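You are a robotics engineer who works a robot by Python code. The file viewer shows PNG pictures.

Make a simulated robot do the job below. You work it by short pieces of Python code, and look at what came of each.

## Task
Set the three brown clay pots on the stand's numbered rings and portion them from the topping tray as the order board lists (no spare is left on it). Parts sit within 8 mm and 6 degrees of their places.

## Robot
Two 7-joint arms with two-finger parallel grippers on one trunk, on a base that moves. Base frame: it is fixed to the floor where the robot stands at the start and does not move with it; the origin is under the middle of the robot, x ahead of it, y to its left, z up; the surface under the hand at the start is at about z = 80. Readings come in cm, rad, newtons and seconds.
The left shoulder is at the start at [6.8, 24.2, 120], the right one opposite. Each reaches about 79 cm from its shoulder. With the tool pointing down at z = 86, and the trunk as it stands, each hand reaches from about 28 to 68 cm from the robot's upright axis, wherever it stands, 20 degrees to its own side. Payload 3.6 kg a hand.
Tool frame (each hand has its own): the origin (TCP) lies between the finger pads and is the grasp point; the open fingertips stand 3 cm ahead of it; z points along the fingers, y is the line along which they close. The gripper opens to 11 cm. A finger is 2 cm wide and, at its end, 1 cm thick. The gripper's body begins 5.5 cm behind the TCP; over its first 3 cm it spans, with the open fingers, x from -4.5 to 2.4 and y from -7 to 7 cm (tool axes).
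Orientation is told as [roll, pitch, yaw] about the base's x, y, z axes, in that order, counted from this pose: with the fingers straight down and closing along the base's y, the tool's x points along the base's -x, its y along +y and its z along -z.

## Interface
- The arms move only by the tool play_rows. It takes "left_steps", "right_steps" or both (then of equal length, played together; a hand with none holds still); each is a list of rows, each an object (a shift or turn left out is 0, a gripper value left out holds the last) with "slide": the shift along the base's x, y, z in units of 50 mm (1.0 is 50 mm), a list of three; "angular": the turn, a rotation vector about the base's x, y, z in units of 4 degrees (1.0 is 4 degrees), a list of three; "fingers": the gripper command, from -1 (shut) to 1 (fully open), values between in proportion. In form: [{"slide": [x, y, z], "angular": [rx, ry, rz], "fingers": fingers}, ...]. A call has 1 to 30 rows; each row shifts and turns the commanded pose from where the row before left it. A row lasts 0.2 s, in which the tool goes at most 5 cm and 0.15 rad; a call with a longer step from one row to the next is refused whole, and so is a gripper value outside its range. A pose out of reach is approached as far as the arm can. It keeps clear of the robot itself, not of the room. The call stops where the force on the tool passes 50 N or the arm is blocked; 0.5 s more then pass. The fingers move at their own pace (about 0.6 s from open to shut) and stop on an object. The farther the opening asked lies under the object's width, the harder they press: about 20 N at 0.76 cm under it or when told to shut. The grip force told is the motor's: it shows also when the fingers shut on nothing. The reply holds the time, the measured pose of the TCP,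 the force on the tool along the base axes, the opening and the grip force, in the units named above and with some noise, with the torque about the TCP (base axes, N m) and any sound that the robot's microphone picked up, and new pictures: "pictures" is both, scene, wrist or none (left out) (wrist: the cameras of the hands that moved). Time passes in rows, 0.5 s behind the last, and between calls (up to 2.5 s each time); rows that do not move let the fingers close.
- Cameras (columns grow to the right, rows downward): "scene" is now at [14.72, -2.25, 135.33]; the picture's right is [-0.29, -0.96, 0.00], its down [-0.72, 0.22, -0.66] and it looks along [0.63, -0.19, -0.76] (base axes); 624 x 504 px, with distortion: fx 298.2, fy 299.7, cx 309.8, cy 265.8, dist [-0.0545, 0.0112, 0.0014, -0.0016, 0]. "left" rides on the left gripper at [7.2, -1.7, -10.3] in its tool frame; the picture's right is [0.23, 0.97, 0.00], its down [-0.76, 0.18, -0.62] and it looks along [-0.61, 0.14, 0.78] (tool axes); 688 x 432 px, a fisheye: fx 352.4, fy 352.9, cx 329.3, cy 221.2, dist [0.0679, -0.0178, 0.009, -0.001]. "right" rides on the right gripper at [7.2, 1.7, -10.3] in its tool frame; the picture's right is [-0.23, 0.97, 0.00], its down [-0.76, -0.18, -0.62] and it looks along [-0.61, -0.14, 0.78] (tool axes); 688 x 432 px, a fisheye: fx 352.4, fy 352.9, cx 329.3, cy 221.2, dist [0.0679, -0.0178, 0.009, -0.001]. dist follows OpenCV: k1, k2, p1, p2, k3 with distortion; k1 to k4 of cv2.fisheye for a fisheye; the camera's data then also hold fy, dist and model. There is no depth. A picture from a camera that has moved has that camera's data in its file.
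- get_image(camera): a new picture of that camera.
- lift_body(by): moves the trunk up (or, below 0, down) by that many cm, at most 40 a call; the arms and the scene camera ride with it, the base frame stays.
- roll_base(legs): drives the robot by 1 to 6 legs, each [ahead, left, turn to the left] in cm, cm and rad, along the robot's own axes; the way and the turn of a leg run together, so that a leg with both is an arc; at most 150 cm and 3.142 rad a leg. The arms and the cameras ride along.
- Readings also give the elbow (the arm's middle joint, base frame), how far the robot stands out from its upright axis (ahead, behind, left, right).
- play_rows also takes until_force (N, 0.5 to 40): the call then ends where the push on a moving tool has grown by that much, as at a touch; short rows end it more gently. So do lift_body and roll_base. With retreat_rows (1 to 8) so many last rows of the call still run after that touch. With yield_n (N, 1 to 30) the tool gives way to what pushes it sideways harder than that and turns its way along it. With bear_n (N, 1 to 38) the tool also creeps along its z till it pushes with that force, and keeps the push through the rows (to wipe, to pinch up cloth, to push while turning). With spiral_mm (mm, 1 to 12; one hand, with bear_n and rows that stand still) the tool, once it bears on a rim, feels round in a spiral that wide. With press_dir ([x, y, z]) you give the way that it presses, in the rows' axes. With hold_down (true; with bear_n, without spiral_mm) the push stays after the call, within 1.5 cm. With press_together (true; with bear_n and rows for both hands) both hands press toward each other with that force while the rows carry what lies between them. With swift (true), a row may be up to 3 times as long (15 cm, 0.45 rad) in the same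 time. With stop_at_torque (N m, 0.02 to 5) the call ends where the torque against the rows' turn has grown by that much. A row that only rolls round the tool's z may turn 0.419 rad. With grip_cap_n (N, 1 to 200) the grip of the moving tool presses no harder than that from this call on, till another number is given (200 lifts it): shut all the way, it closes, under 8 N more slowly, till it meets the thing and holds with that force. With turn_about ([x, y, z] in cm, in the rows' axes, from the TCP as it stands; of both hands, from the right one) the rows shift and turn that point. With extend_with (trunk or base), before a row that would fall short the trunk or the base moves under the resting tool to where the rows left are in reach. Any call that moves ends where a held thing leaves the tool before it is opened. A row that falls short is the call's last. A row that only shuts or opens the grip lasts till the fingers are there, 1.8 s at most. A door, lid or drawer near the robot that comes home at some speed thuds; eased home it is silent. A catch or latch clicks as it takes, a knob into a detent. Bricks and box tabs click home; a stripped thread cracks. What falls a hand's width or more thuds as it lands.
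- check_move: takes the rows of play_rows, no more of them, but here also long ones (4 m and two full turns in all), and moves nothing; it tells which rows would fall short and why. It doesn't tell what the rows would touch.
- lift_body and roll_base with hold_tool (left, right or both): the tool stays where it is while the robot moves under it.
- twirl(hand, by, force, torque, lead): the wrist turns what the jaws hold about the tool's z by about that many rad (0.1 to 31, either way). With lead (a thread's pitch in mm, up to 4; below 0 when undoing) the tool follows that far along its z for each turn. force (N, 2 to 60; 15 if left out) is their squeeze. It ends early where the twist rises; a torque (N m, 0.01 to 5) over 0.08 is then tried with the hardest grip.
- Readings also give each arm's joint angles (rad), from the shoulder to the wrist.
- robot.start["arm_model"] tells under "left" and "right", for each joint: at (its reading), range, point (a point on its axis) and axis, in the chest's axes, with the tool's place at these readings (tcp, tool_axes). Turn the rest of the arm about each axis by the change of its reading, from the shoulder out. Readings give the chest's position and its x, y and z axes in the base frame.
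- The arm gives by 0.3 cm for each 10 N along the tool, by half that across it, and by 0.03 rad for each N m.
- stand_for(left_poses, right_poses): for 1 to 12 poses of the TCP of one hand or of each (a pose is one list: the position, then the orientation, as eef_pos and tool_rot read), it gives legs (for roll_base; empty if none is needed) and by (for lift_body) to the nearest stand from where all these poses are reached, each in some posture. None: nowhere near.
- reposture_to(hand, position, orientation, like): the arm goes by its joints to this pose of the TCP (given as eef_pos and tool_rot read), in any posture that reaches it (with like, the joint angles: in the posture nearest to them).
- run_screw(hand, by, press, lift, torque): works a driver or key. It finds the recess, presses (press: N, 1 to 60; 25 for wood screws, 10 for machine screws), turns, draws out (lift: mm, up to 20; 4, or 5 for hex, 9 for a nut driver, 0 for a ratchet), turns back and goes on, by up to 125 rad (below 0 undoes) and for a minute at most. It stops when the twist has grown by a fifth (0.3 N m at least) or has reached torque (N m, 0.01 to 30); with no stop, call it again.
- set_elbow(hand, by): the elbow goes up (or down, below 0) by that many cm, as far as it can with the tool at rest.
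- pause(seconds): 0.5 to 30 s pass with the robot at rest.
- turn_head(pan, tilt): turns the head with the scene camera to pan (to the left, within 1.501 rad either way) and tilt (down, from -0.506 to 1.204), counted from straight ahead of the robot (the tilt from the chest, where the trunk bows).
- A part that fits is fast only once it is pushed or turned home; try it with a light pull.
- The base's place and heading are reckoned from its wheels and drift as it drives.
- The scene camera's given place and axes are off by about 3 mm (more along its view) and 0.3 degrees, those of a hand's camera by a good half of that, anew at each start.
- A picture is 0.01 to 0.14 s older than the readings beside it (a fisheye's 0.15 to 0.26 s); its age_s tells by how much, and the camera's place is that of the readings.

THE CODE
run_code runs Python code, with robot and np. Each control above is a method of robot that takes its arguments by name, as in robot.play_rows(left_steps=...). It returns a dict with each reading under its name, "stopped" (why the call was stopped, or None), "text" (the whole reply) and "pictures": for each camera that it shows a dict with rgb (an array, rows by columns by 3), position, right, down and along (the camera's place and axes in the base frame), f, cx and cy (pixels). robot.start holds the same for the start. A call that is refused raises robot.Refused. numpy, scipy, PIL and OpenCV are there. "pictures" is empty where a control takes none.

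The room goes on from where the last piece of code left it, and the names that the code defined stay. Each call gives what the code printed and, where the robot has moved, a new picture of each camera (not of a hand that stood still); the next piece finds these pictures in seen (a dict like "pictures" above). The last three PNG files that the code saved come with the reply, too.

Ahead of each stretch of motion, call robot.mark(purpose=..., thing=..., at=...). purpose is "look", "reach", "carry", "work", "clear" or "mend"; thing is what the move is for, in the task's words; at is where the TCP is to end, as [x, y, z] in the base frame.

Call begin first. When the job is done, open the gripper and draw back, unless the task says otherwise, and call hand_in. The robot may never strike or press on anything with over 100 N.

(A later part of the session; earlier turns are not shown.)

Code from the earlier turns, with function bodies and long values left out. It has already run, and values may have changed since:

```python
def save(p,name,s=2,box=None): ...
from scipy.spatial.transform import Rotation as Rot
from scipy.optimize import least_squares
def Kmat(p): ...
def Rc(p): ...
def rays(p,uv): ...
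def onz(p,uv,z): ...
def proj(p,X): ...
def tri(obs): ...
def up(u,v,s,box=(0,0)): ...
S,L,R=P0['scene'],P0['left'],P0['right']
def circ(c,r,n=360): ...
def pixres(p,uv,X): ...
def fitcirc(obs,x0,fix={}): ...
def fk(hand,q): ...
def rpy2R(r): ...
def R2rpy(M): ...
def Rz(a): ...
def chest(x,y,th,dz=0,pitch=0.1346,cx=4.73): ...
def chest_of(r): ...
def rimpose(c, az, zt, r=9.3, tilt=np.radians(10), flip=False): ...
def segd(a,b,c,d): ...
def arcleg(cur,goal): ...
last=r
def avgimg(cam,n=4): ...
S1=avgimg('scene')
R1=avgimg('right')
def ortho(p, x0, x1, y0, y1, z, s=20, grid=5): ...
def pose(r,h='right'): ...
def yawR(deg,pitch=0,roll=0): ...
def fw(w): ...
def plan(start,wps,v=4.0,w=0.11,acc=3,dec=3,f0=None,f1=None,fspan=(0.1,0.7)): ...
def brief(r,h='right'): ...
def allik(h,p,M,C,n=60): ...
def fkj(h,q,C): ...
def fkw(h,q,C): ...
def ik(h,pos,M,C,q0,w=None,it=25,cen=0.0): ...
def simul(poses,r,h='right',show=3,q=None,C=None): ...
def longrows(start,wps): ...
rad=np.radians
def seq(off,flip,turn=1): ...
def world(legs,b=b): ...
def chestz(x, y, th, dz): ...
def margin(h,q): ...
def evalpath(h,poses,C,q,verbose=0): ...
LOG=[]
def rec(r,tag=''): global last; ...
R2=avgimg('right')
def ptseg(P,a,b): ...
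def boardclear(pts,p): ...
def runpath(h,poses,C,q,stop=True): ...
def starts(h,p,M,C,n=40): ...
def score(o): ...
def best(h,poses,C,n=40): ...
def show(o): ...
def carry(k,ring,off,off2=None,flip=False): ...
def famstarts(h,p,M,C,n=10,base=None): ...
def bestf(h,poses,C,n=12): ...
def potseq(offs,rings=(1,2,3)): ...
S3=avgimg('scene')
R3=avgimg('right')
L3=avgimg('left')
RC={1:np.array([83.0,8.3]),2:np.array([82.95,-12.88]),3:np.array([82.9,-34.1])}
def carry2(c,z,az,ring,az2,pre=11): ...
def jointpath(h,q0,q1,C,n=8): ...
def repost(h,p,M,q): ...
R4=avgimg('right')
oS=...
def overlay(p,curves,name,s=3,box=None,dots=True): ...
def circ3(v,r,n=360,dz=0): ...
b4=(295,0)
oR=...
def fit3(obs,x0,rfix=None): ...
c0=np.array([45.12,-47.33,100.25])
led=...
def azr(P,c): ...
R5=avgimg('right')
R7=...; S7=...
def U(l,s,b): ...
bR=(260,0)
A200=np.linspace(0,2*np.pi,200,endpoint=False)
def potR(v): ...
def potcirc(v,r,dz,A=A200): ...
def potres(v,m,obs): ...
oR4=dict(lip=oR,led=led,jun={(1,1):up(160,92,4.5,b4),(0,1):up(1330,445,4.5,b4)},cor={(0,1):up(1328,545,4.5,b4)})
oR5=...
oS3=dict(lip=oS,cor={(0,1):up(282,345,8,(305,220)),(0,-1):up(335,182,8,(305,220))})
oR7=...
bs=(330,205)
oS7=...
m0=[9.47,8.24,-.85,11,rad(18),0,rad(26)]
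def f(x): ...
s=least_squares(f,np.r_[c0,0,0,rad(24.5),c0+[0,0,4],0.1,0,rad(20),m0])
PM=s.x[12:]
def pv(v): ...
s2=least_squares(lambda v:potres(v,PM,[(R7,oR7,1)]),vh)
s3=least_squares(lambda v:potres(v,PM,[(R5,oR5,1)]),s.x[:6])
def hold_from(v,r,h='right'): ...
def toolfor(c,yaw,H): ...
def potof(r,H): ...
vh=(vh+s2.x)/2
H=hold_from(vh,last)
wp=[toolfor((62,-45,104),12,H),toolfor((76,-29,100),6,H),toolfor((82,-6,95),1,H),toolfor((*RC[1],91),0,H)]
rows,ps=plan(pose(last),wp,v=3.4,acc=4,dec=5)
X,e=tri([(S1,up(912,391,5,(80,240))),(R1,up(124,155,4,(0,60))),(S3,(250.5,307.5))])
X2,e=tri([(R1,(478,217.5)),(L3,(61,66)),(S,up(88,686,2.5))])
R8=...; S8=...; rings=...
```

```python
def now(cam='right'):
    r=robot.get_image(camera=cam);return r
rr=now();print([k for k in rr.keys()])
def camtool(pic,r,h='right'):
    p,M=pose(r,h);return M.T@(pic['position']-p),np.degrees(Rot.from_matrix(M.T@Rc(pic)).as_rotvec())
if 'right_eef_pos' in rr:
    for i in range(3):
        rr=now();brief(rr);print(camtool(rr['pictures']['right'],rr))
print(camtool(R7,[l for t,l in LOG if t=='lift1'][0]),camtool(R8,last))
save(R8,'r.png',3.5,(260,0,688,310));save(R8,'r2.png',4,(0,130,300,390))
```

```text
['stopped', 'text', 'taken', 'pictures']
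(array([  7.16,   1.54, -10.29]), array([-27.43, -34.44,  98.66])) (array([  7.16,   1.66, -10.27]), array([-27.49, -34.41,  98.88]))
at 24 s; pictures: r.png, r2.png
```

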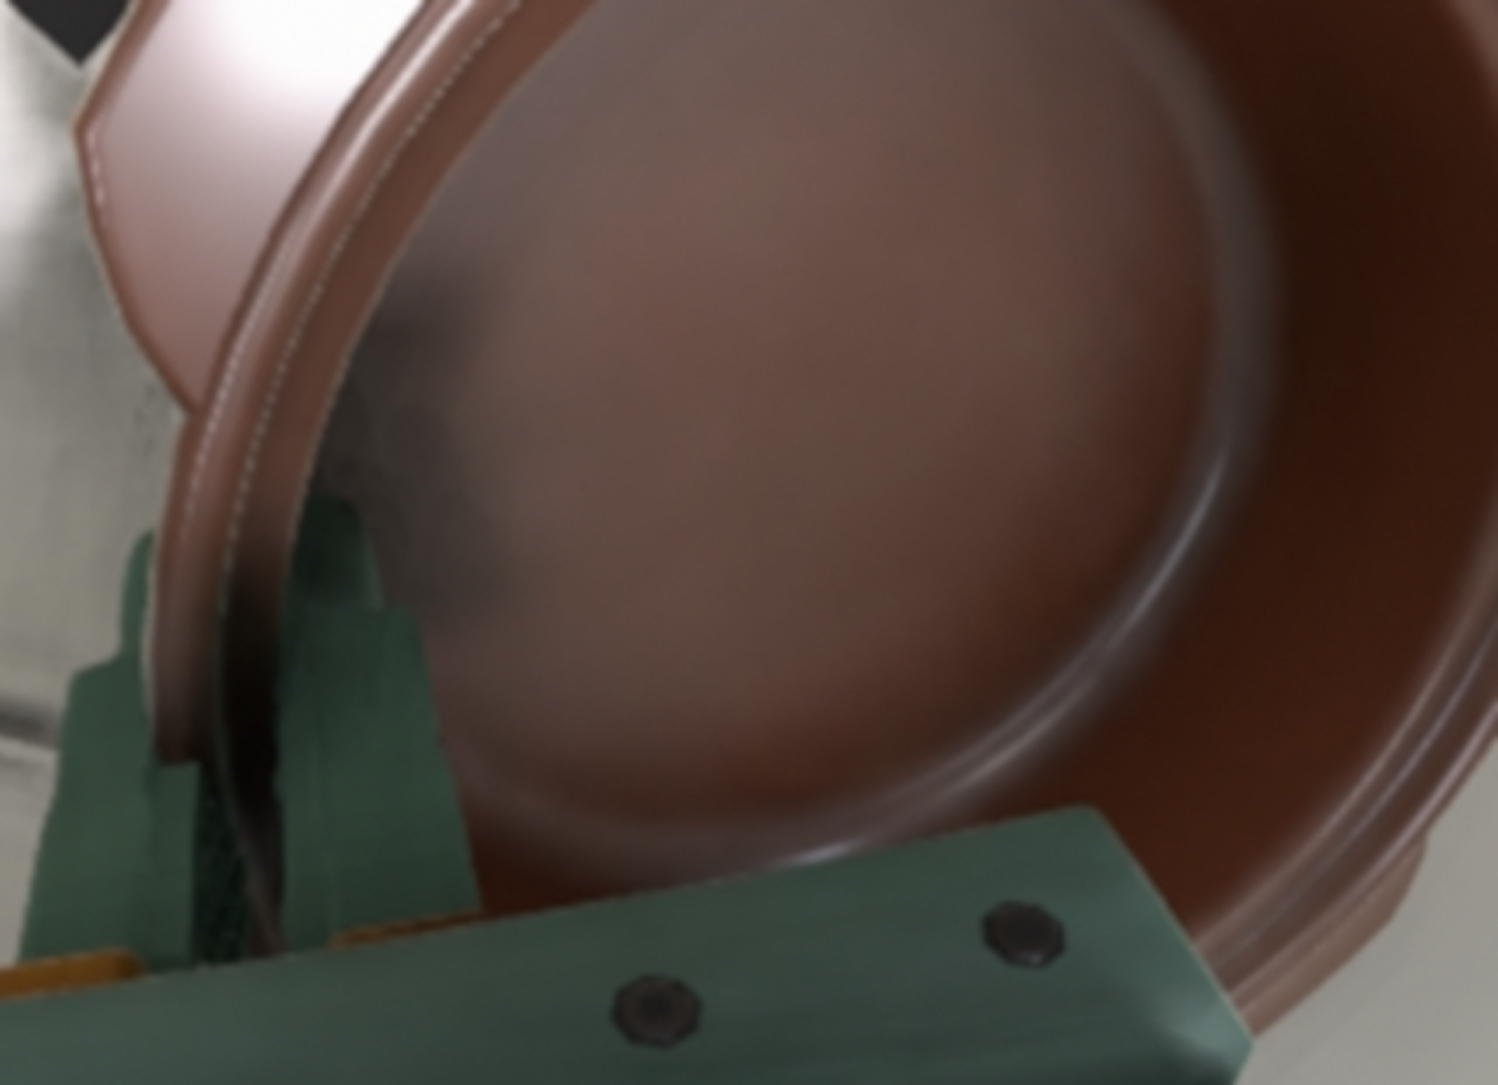

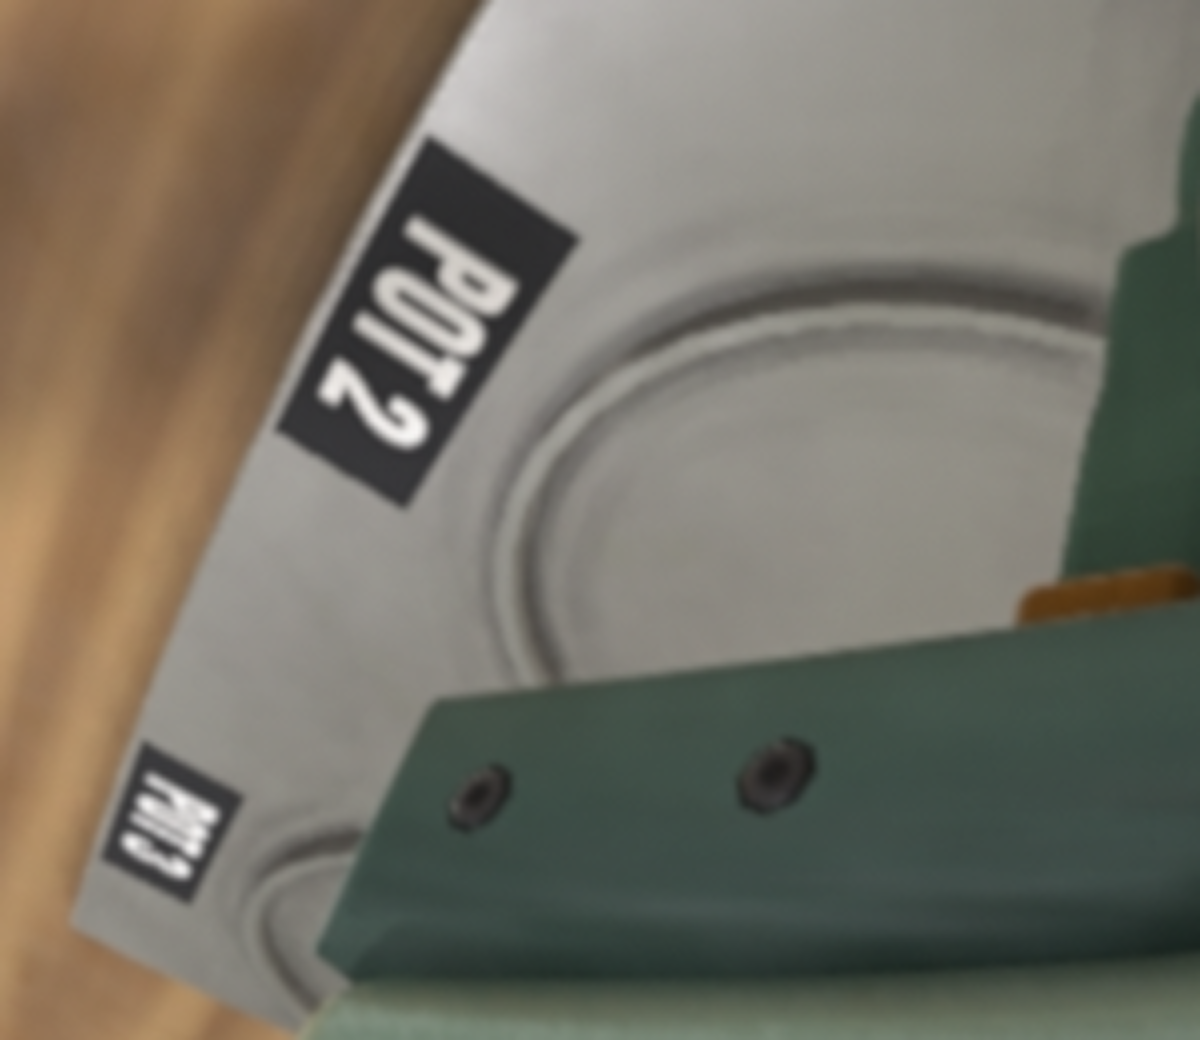

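```python
lab=U([(428,135),(580,238),(405,508),(276,430),(142,742),(243,795),(188,903),(102,858)],4,(0,130))+[up(80,66,3.5,bR)]
for z in (80.6,80.8,81.0): print(z);print(onz(R8,lab,z)[:,:2].T)
def moved(v,pa,pb):  # pot pose carried along with the camera from picture pa to pb
    Rm=Rc(pb)@Rc(pa).T;c=pb['position']+Rm@(np.array(v[:3])-pa['position']);Rp=Rm@potR(v);yaw=np.arctan2(Rp[1,0],Rp[0,0])
    return np.r_[c,Rot.from_matrix(Rp@Rz(-yaw)).as_rotvec()[:2],yaw]
v8=moved(vh,R7,R8);print(pv(v8))
oS8=dict(lip=U([(20,570),(90,475),(0,780),(60,820),(140,835),(260,815),(590,580),(615,510)],6,(10,270)),cor={(0,1):up(97,422,6,(10,270)),(1,-1):up(335,828,6,(10,270)),(1,1):up(570,660,6,(10,270))})
print(np.round(potres(v8,PM,[(S8,oS8,1)]),1))
print(onz(S8,U([(472,968),(708,790),(745,840),(508,1032)],6,(10,270)),81))
```

```text
80.6
[[ 69.82  72.81  72.74  69.8   69.69  72.64  72.57  69.7   72.89]
 [ -9.14  -9.15 -17.2  -17.21 -30.92 -30.83 -38.79 -38.77   4.42]]
80.8
[[ 69.84  72.8   72.74  69.82  69.72  72.63  72.57  69.72  72.88]
 [ -8.98  -8.99 -16.96 -16.97 -30.54 -30.44 -38.32 -38.31   4.43]]
81.0
[[ 69.86  72.79  72.73  69.85  69.74  72.63  72.56  69.75  72.87]
 [ -8.82  -8.83 -16.72 -16.73 -30.15 -30.06 -37.85 -37.84   4.45]]
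(array([83.05,  8.43, 91.14]), array([ 0.2 , -0.04,  0.04]))
[-1.4 -0.5 -0.5 -0.1  0.7  1.1  2.5  0.7  1.7  0.3 -4.5  0.9 -2.4 -0.2]
[[72.79 12.41 81.  ]
 [72.63  4.45 81.  ]
 [70.02  4.38 81.  ]
 [69.94 12.39 81.  ]]
at 24 s; pictures: none, as the robot has not moved
```

```python
RC={1:np.array([83.1,8.38]),2:np.array([83.0,-12.82]),3:np.array([82.88,-34.02])}
def sl(d): return {'slide':[float(a)/5 for a in d]}
d=RC[1]-v8[:2]
rows=[sl([d[0]/4,d[1]/4,-.5])]*4+[sl([0,0,-.35])]+[sl([0,0,-.16])]*11
robot.mark(purpose='carry',thing='top clay pot',at=[77.9,1.55,86.1])
r=rec(robot.play_rows(right_steps=rows,until_force=5),'set1');brief(r)
R9=avgimg('right');S9=avgimg('scene');v9=moved(vh,R7,R9);print(pv(v9))
overlay(S9,[potcirc(v9,PM[0],0),rings],'s.png',6,(0,270,220,480));save(R9,'r.png',3.5,(260,0,688,310))
```

```text
t 26.4 stop stopped in row 10 (right hand): the force on the tool changed by as much as was asked; the commanded pose now lies on the row's line, as far along as the tool got pos [77.94  1.52 86.51] rpy [  5.84  -0.29 -31.74] F [0.0, -0.2, -6.1] T [-0.56, 0.37, -0.03] w 0.6 g 19.9 
   q [1.363, 0.333, -1.778, 0.948, 1.868, -1.25, 1.794] elb [57.7, -19.04, 117.25] chest [20.33, 4.42, 126.68]
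   > right joints allow a turn about the tool's z of: [1.222, -4.712]
   > stopped in row 10 (right hand): the force on the tool changed by as much as was asked; the commanded pose now lies on the row's line, as far along as the tool got
(array([82.88,  8.39, 88.45]), array([ 0.22, -0.48,  0.12]))
at 26 s; pictures: scene, right, s.png, r.png
```

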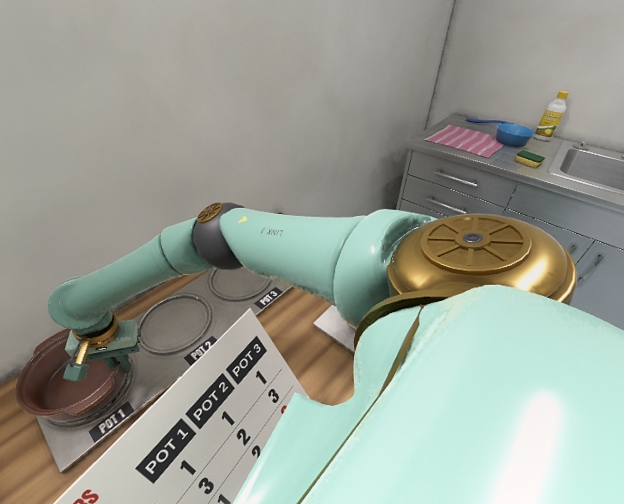

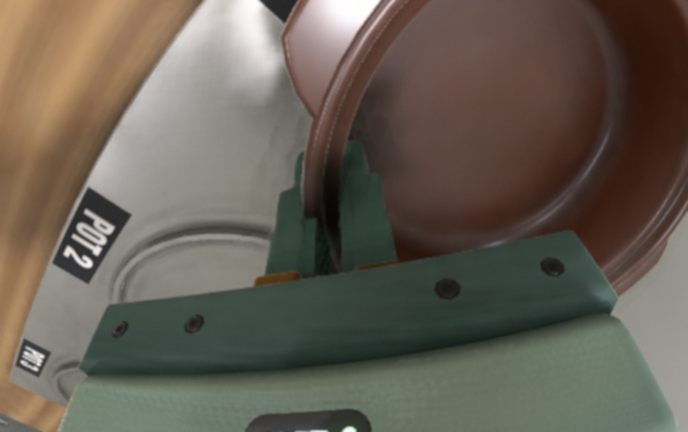

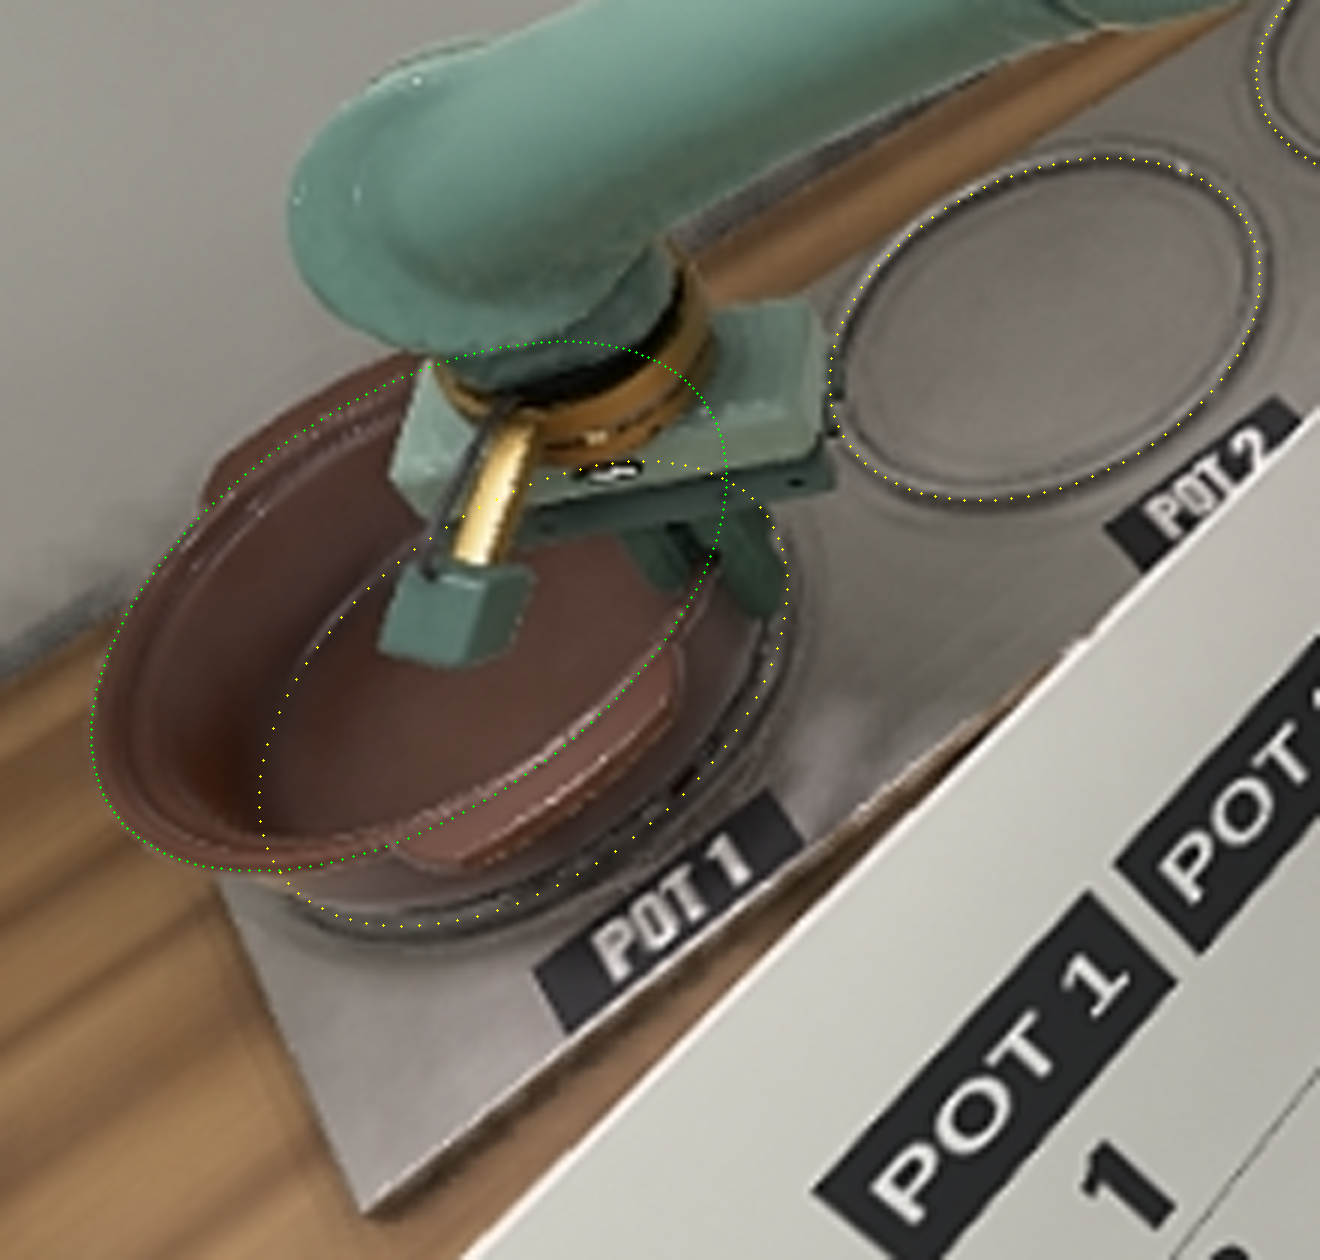

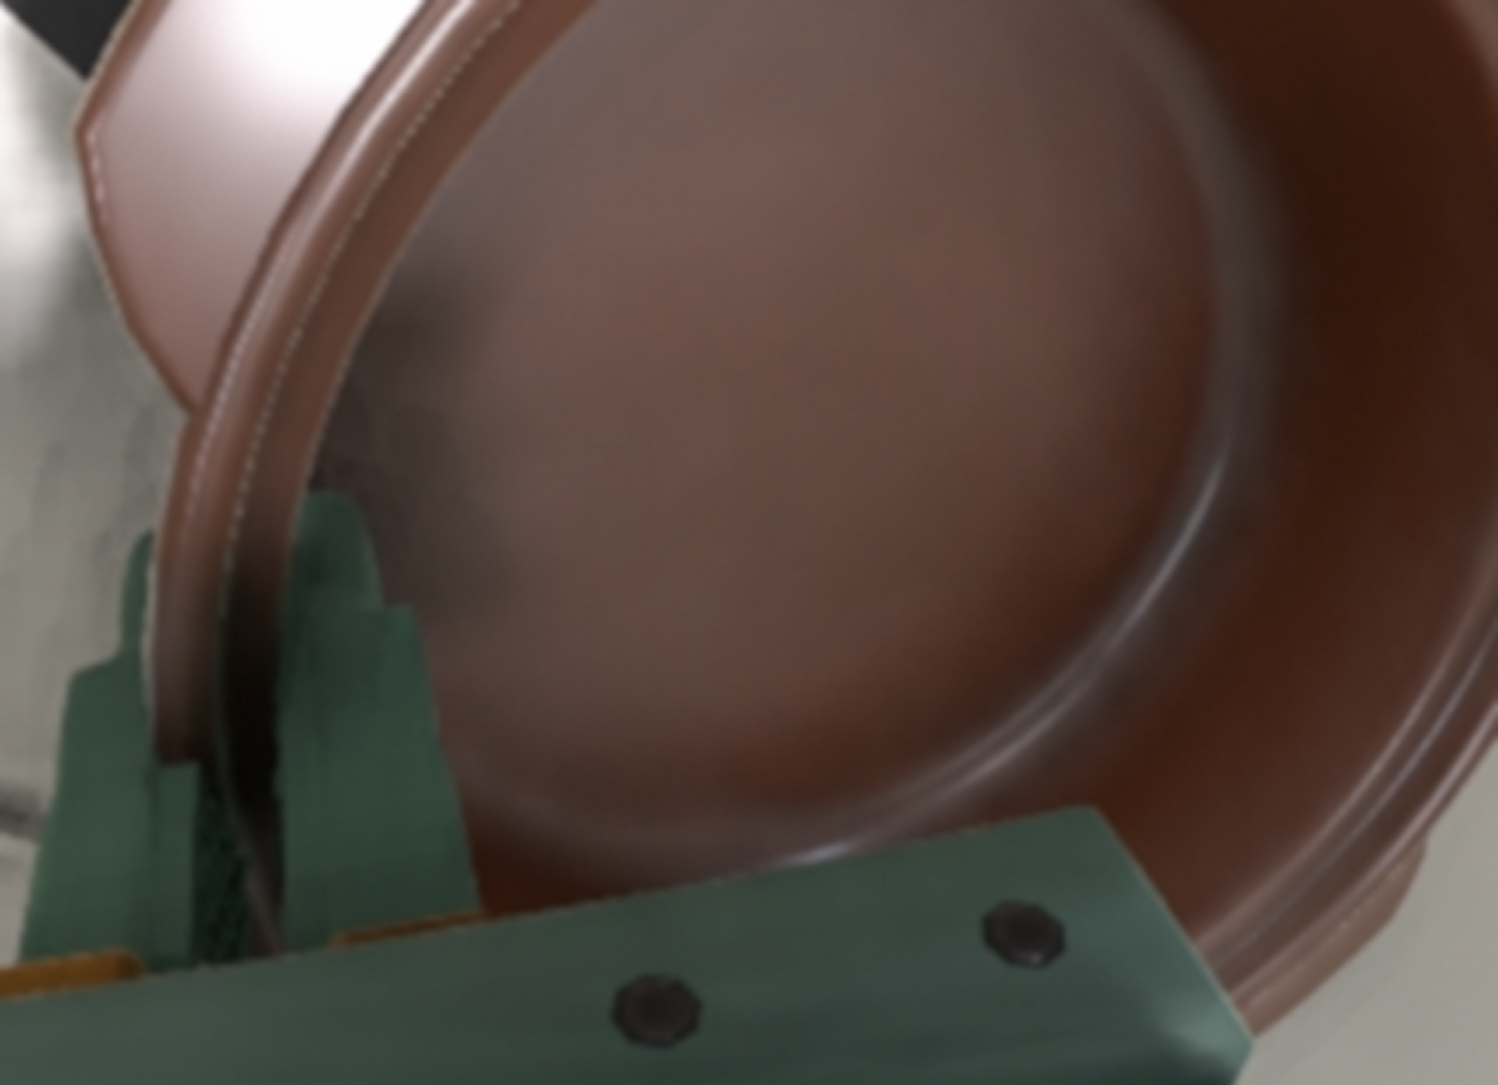

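```python
bot8=U([(250,877),(350,868),(450,820),(550,750),(620,670)],6,(10,270))
s=least_squares(lambda x:pixres(S8,bot8,potcirc(v8,x[0],x[1])),[8,-6.5]);print('belly edge S8',s.x,s.fun)
bot7=U([(250,750),(320,865),(420,935),(520,990),(640,1030),(730,1045)],12,bs)
s=least_squares(lambda x:pixres(S7,bot7,potcirc(vh,x[0],x[1])),[8,-6.5]);print('belly edge S7',s.x,s.fun)
mid7=U([(178,870),(190,970),(250,1090),(330,1190)],12,bs)
print(fitcirc([(S7,mid7)],[45.15,-47.27,94,9.5],{0:45.15,1:-47.27,3:9.51}))
b9=(420,175)
l1=U([(222,390),(280,490),(400,595),(560,680),(740,730),(900,735)],9,b9)
l2=U([(120,510),(128,600),(200,715),(330,825),(480,900),(640,940)],9,b9)
l3=U([(48,690),(62,800),(130,910),(240,1010),(360,1085)],9,b9)
c1,e=fitcirc([(S,l1)],[45.15,-47.27,100,9.5],{2:100.1,3:9.51});print(c1,e)
for l in (l1,l2,l3): print(fitcirc([(S,l)],c1,{0:c1[0],1:c1[1],3:9.51}))
print(tri([(R4,up(748,350,2.2)),(R5,up(408,16,2.2))]) if False else '', onz(R4,up(748,350,2.2),80.4),onz(R5,up(408,16,2.2),80.4),onz(S3,up(68,822,8,(305,220)),80.4))
save(S9,'s.png',12,(30,340,145,445))
```

```text
belly edge S8 [ 8.77 -5.48] [-0.19  0.59 -0.29 -0.   -0.12]
belly edge S7 [ 8.06 -5.81] [-0.15  0.51 -0.12  0.03 -0.04 -0.23]
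(array([ 45.15, -47.27,  95.  ,   9.51]), np.float64(1.03))
[ 44.96 -47.23 100.1    9.51] 0.49
(array([ 44.96, -47.23, 100.1 ,   9.51]), np.float64(0.48))
(array([ 44.96, -47.23,  94.15,   9.51]), np.float64(0.28))
(array([ 44.96, -47.23,  88.09,   9.51]), np.float64(0.81))
 [ 56.8  -59.06  80.4 ] [ 33.72 -58.84  80.4 ] [ 56.84 -36.28  80.4 ]
at 26 s; pictures: s.png
```

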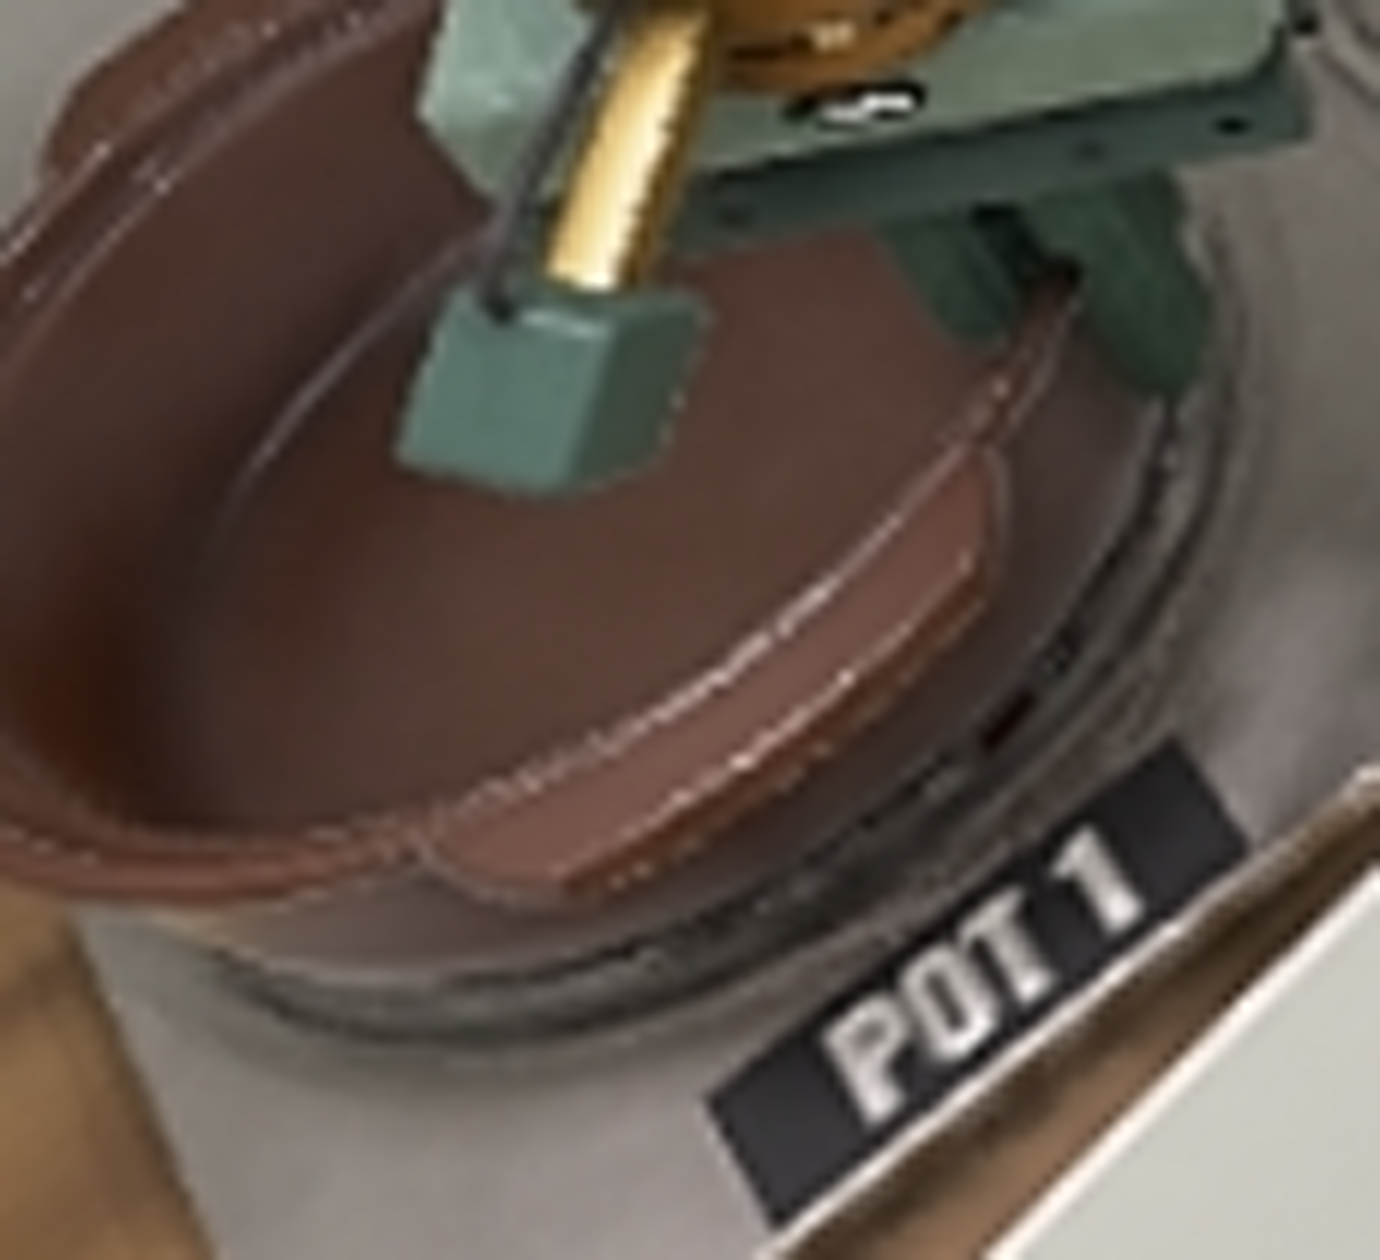

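```python
p,M=pose(last);robot.mark(purpose='clear',thing='clay pot 1',at=[float(a) for a in p-M[:,2]*8.5])
rows,ps=plan((p,M),[(p-M[:,2]*8.5,None)],v=2.5,acc=2,dec=2)
r=rec(robot.play_rows(right_steps=[{'slide':[0,0,-0.02],'fingers':fw(1.6)},{'fingers':fw(4.5)}]+rows),'rel1');brief(r)
R10=avgimg('right');S10=avgimg('scene')
v1=np.r_[RC[1],88.4,0,0,0]
overlay(R10,[potcirc(v1,PM[0],0),potcirc(v1,PM[1],PM[2]),np.vstack([circ([*RC[i],81.35],8.75,90) for i in RC])],'r.png',2.2)
print('mid ear',azr(onz(S,U([(775,1003),(1040,905)],9,b9),94.05),c1),azr(onz(S7,up(130,775,12,bs),94.05),c0))
print('top ear',azr(onz(S,U([(1155,752),(1278,590)],9,b9),100),c1))
print('bot ear',azr(onz(S,U([(475,1150),(745,1165)],9,b9),88.0),c1))
```

```text
t 28.5 stop None pos [77.34  0.64 94.83] rpy [  5.84  -0.29 -31.74] F [-0.8, -0.6, -0.2] T [0.02, -0.02, -0.04] w 4.46 g 0.0 
   q [1.517, 0.452, -1.759, 1.187, 1.944, -1.41, 1.95] elb [58.47, -22.35, 122.25] chest [20.32, 4.4, 126.71]
   > right joints allow a turn about the tool's z of: [1.047, -4.887]
mid ear [[ 166.05   10.92]
 [-155.79   11.18]] [[16.09 10.72]]
top ear [[-167.27   11.09]
 [-133.94   11.71]]
bot ear [[147.92  10.61]
 [179.25  11.11]]
at 28 s; pictures: scene, right, r.png
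```

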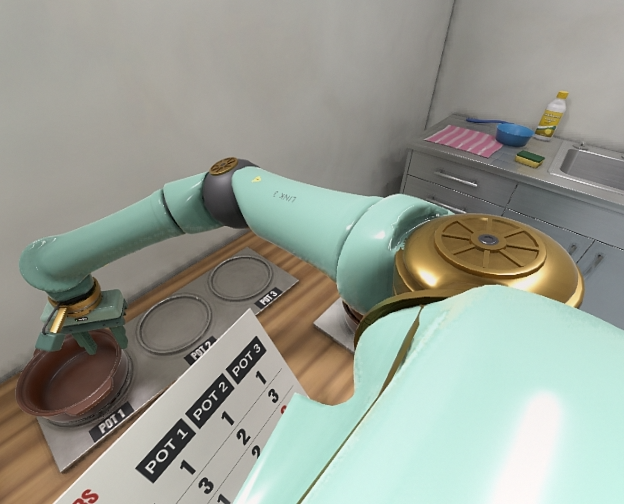

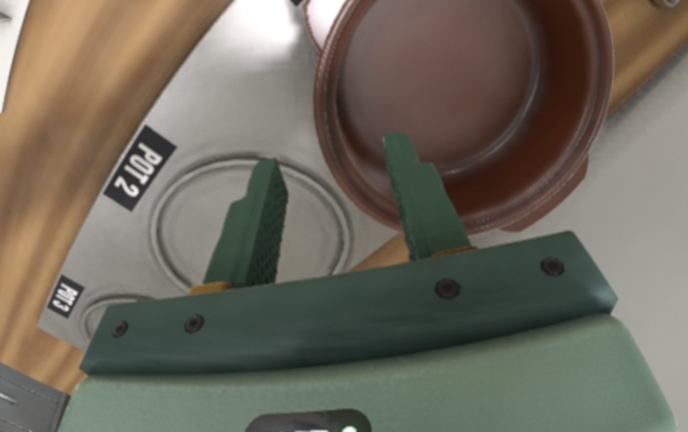

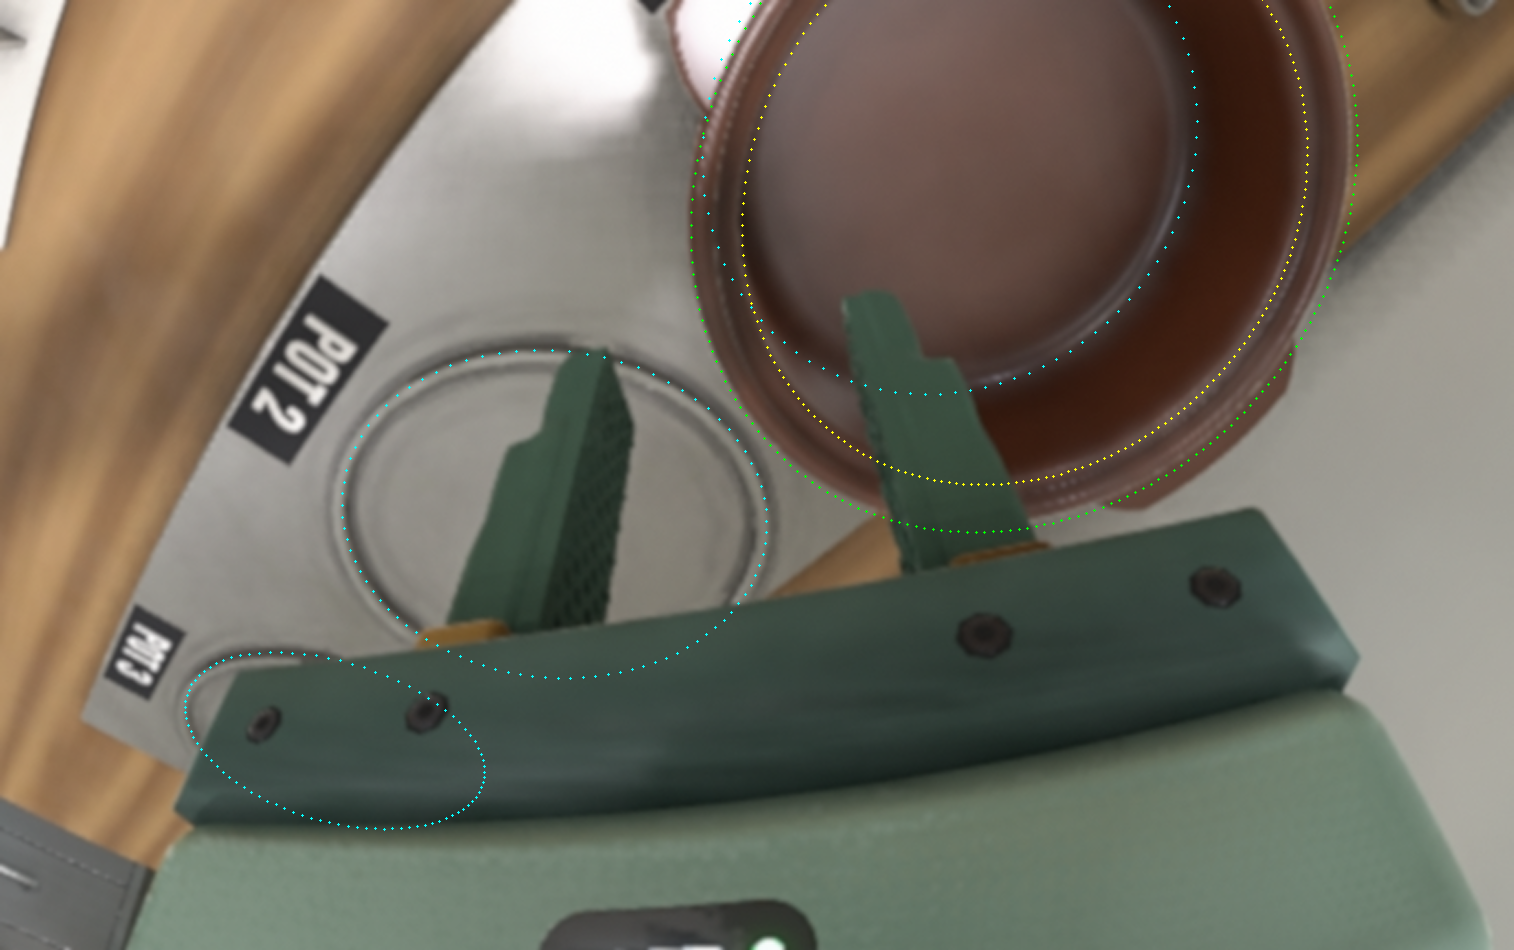

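```python
TILT=rad(5.5);OFF=-122
def gpose(c,ear): return rimpose(c,rad(ear+OFF),c[2]-1.75,r=8.45,tilt=TILT)
def fullcarry(c,ear,ring):
    g=gpose(c,ear);Hh=(Rz(-rad(ear))@(g[0]-c),Rz(-rad(ear))@g[1])
    wp=[g,(g[0]+[0,0,3.5],None),toolfor((62,-45,max(c[2]+4,94)),ear*.7,Hh)]
    if ring<3: wp+=[toolfor((77,RC[ring][1]-17,95),ear*.2,Hh)]
    wp+=[toolfor((*RC[ring],91),0,Hh),toolfor((*RC[ring],88.4),0,Hh)]
    return g,wp
cm=np.array([45.15,-47.27,94.15]);g,wp=fullcarry(cm,-2.5,2);pre=(g[0]-g[1][:,2]*8.5,g[1])
rows,ps=plan(pose(last),[((73,-20,99),None),((62,-44,101.5),None),pre],v=4.6,acc=3,dec=4);print(len(rows))
q=simul(ps,last);_,ps2=plan(pre,wp,v=3.4);simul(ps2,last,q=q)
print(robot.check_move(right_steps=rows)['text'])
```

```text
19
0 [77.34  0.64 94.83] e 0.0 [ 1.51  0.46 -1.76  1.19  1.94 -1.4   1.95] elb [ 58.74 -22.55 121.82] clr 16.5 dq 0
3 [76.   -7.91 96.81] e 0.0 [ 1.56  0.73 -1.77  1.44  1.94 -1.42  1.93] elb [ 56.77 -30.69 123.5 ] clr 18.2 dq 0.13
6 [ 72.81 -20.64  99.09] e 0.0 [ 1.6   1.11 -1.76  1.67  1.96 -1.46  1.78] elb [ 50.39 -40.51 125.03] clr 19.0 dq 0.13
9 [ 68.49 -33.14 100.68] e 0.0 [ 1.62  1.45 -1.75  1.74  2.01 -1.5   1.52] elb [ 41.79 -46.75 125.77] clr 21.7 dq 0.12
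12 [ 61.59 -44.41 101.5 ] e 0.0 [ 1.62  1.77 -1.74  1.75  2.06 -1.54  1.22] elb [ 32.36 -49.65 126.17] clr 28.6 dq 0.11
15 [ 50.48 -51.63 101.37] e 0.0 [ 1.63  2.12 -1.76  1.84  2.07 -1.56  0.99] elb [ 21.39 -49.25 126.37] clr 32.8 dq 0.12
18 [ 40.99 -54.68 100.93] e 0.0 [ 1.64  2.39 -1.79  1.89  2.07 -1.57  0.79] elb [ 13.49 -46.38 126.28] clr 32.8 dq 0.12
19 [ 39.9  -54.91 100.86] e 0.0 [ 1.64  2.42 -1.79  1.89  2.07 -1.57  0.77] elb [ 12.67 -45.94 126.3 ] clr 32.8 dq 0.03
0 [ 39.9  -54.91 100.86] e 0.0 [ 1.64  2.42 -1.79  1.89  2.07 -1.57  0.77] elb [ 12.67 -45.94 126.3 ] clr 32.8 dq 0
3 [ 40.22 -54.44  94.27] e 0.0 [ 1.78  2.38 -2.01  1.83  1.9  -1.44  0.73] elb [ 13.67 -46.22 122.77] clr 32.8 dq 0.11
6 [ 44.85 -53.82  96.25] e 0.0 [ 1.78  2.26 -1.96  1.82  1.95 -1.5   0.83] elb [ 17.09 -47.81 123.33] clr 32.8 dq 0.09
9 [ 54.69 -52.56  96.39] e 0.0 [ 1.84  1.97 -2.03  1.64  1.99 -1.47  0.94] elb [ 26.27 -49.77 123.59] clr 32.8 dq 0.1
12 [ 63.5  -48.43  95.81] e 0.0 [ 1.86  1.66 -2.13  1.49  2.05 -1.36  1.01] elb [ 35.43 -49.02 124.95] clr 32.4 dq 0.1
15 [ 69.9  -41.06  94.17] e 0.0 [ 1.8   1.39 -2.19  1.42  2.08 -1.21  1.11] elb [ 43.22 -46.01 125.98] clr 28.8 dq 0.09
18 [ 74.48 -32.44  92.56] e 0.0 [ 1.73  1.13 -2.2   1.36  2.1  -1.11  1.25] elb [ 49.54 -41.39 125.93] clr 24.4 dq 0.09
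21 [ 77.6  -23.14  91.17] e 0.0 [ 1.67  0.89 -2.19  1.28  2.12 -1.07  1.39] elb [ 54.41 -35.45 125.19] clr 20.6 dq 0.09
24 [ 78.52 -19.99  86.65] e 0.0 [ 1.54  0.75 -2.16  1.13  2.13 -0.99  1.35] elb [ 56.13 -31.74 122.15] clr 17.6 dq 0.09
every row is in reach
at 28 s; pictures: scene
```

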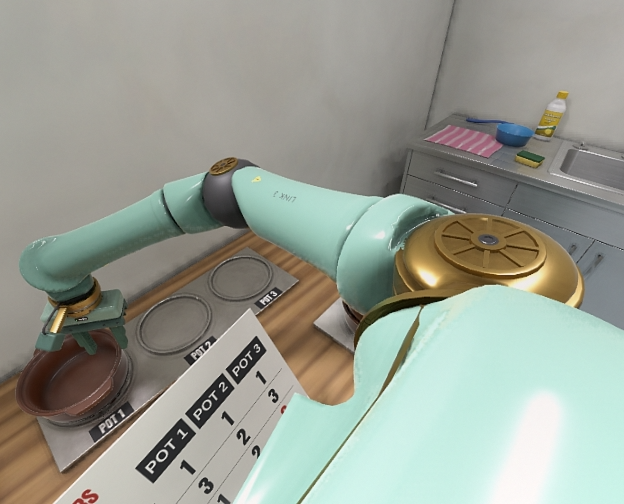

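```python
robot.mark(purpose='reach',thing='second clay pot',at=[float(a) for a in g[0]])
r=rec(robot.play_rows(right_steps=rows),'pre2');brief(r)
R11=avgimg('right');v2=np.r_[cm,0,0,rad(-2.5)]
def earpts(v): return np.vstack([potcirc(v,PM[3],PM[5],np.array([PM[4],-PM[4],np.pi+PM[4],np.pi-PM[4]])),potcirc(v,PM[0],0,np.array([PM[6],-PM[6],np.pi+PM[6],np.pi-PM[6]]))])
b11=(280,0)
overlay(R11,[potcirc(v2,PM[0],0),potcirc(v2,PM[1],PM[2]),earpts(v2)],'r.png',4,(280,0,650,260));
```

```text
t 32.7 stop None pos [ 39.97 -54.5  100.89] rpy [  5.39  -0.17 -34.32] F [-0.6, 0.4, 0.6] T [0.0, -0.01, 0.0] w 4.46 g 0.2 
   q [1.667, 2.426, -1.78, 1.909, 2.066, -1.609, 0.792] elb [12.39, -45.67, 125.76] chest [20.36, 4.46, 126.48]
   > right joints allow a turn about the tool's z of: [3.142, -4.363]
at 33 s; pictures: scene, right, r.png
```

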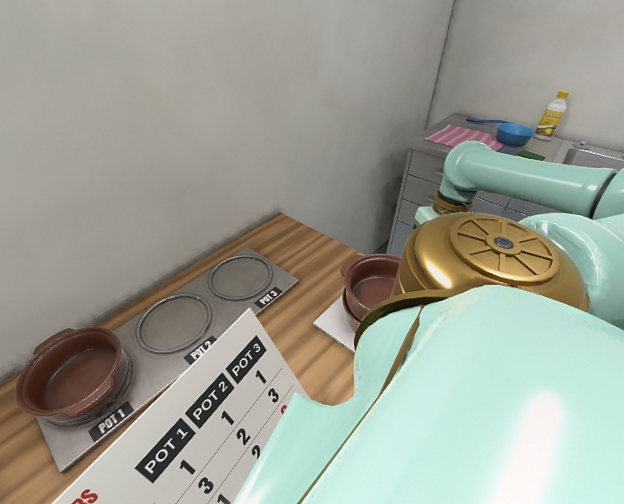

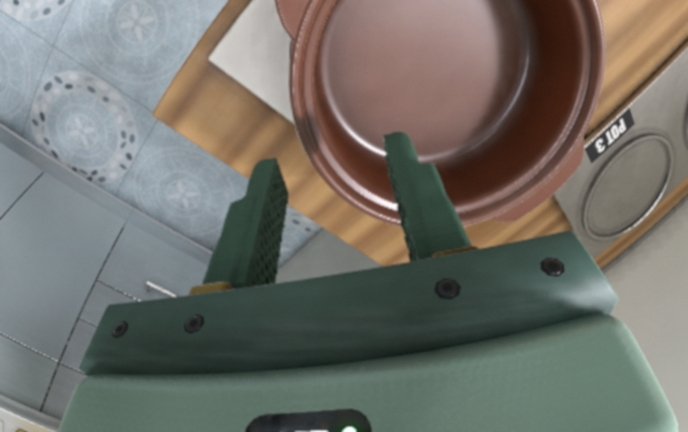

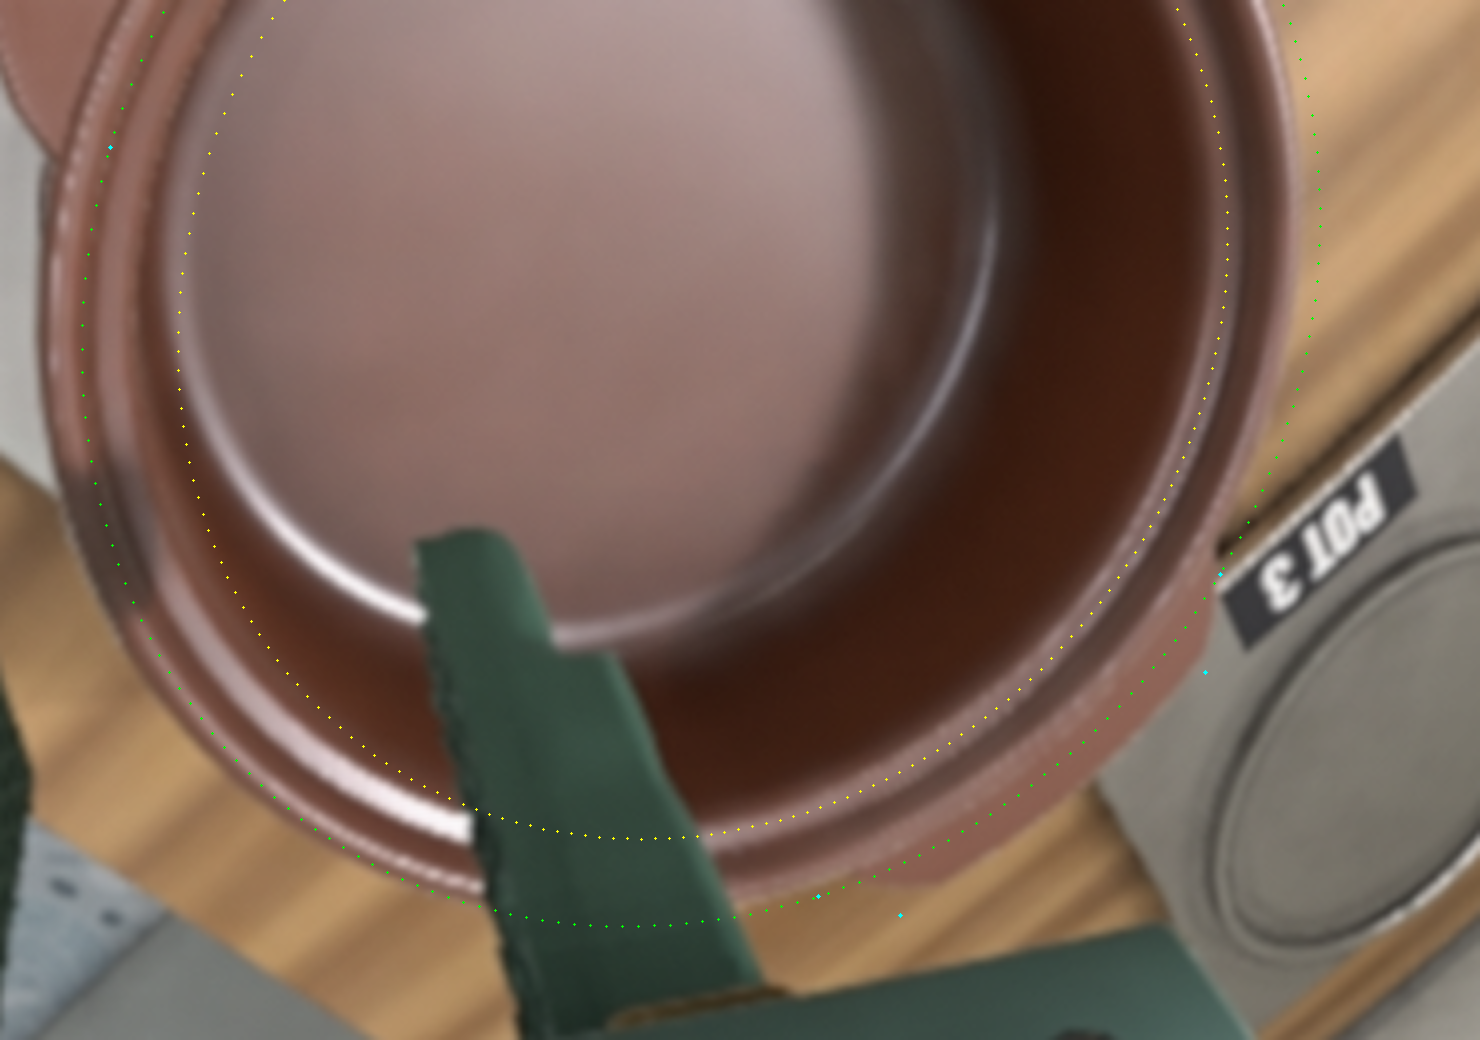

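```python
o11=dict(lip=U([(46,170),(38,320),(55,490),(100,610),(170,710),(260,800),(370,868),(480,902),(740,905),(830,890),(1225,520),(1275,400),(1302,260),(1295,120),(1265,10)],4,b11),
 led=U([(222,5),(175,130),(145,260),(137,380),(1165,20),(1205,150),(1208,300),(1175,450),(1110,580),(1010,685),(880,775),(730,822)],4,b11),
 jun={(1,1):up(50,158,4,b11),(0,1):up(1215,545,4,b11),(0,-1):up(865,884,4,b11)},cor={(0,1):up(1205,645,4,b11),(0,-1):up(935,884,4,b11)})
s=least_squares(lambda v:potres(v,PM,[(R11,o11,1)]),v2);print(pv(s.x),np.std(s.fun))
s0=least_squares(lambda x:potres(np.r_[x[:3],0,0,x[3]],PM,[(R11,o11,1)]),np.r_[v2[:3],v2[5]]);print(s0.x[:3],np.degrees(s0.x[3]),np.std(s0.fun))
v2=s.x;print(onz(R11,U([(1218,592),(1398,432),(1420,492),(1247,652)],4,b11),81))
```

```text
(array([ 44.55, -47.36,  94.15]), array([-1.26, -1.95,  0.8 ])) 2.150089598883944
[ 44.61 -47.43  94.29] 0.8864149984698342 2.473224512501702
[[ 68.99 -38.22  81.  ]
 [ 69.25 -30.28  81.  ]
 [ 72.05 -30.19  81.  ]
 [ 72.04 -38.18  81.  ]]
at 33 s; pictures: none, as the robot has not moved
```

```python
pairs=[(R1,'stand1'),(R2,'r1'),(R3,'stand2'),(R4,'pre1'),(R5,'g1'),(R7,'lift1'),(R8,'carry1'),(R9,'set1'),(R10,'rel1'),(R11,'pre2')]
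LG=dict(LOG)
for p_,t in pairs: print(t,*camtool(p_,LG[t]))
print(camtool(R,robot.start),camtool(L,robot.start,'left'),camtool(L3,LG['stand2'],'left'))
a=now()['pictures']['right'];print(a['position'],R11['position'],seen['right']['position'])
```

```text
stand1 [  7.35   1.72 -10.23] [-27.39 -34.54  98.76]
r1 [  7.22   1.56 -10.17] [-27.41 -34.57  98.69]
stand2 [  7.22   1.48 -10.15] [-27.46 -34.37  98.69]
pre1 [  7.17   1.52 -10.16] [-27.4  -34.52  98.75]
g1 [  7.15   1.53 -10.21] [-27.52 -34.38  98.84]
lift1 [  7.16   1.54 -10.29] [-27.43 -34.44  98.66]
carry1 [  7.16   1.66 -10.27] [-27.49 -34.41  98.88]
set1 [  7.36   1.6  -10.37] [-27.42 -34.47  98.64]
rel1 [  7.25   1.89 -10.31] [-27.39 -34.72  98.67]
pre2 [  7.03   1.61 -10.38] [-27.61 -34.5   98.77]
(array([  7.26,   1.68, -10.37]), array([-27.39, -34.33,  98.77])) (array([  7.54,  -1.76, -10.46]), array([-32.56, -25.78,  73.72])) (array([  7.23,  -1.71, -10.37]), array([-32.37, -25.83,  73.75]))
[ 34.49 -50.   111.35] [ 34.49 -50.   111.35] [ 34.49 -50.   111.35]
at 33 s; pictures: none, as the robot has not moved
```

```python
cm=np.array([44.58,-47.4,94.2]);g=gpose(cm,0.85)
rows,ps=plan(pose(last),[(g[0]-g[1][:,2]*5,g[1]),g],v=2.0,acc=2,dec=3)
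robot.mark(purpose='reach',thing='second clay pot',at=[float(a) for a in g[0]])
r=rec(robot.play_rows(right_steps=rows),'g2');brief(r);print(g[0])
R12=avgimg('right');v2=np.r_[cm,0,0,rad(.85)]
overlay(R12,[potcirc(v2,PM[0],0),potcirc(v2,PM[1],PM[2]),earpts(v2)],'r.png',3,(200,0,688,310));
```

```text
t 34.3 stop None pos [ 40.21 -54.88  92.47] rpy [  5.61   0.29 -31.23] F [1.0, -0.8, 0.0] T [0.0, -0.02, 0.0] w 4.46 g 0.1 
   q [1.847, 2.381, -2.059, 1.785, 1.876, -1.466, 0.653] elb [14.18, -45.91, 121.03] chest [20.33, 4.45, 126.38]
   > right joints allow a turn about the tool's z of: [2.443, -3.665]
[ 40.21 -54.63  92.45]
at 34 s; pictures: scene, right, r.png
```

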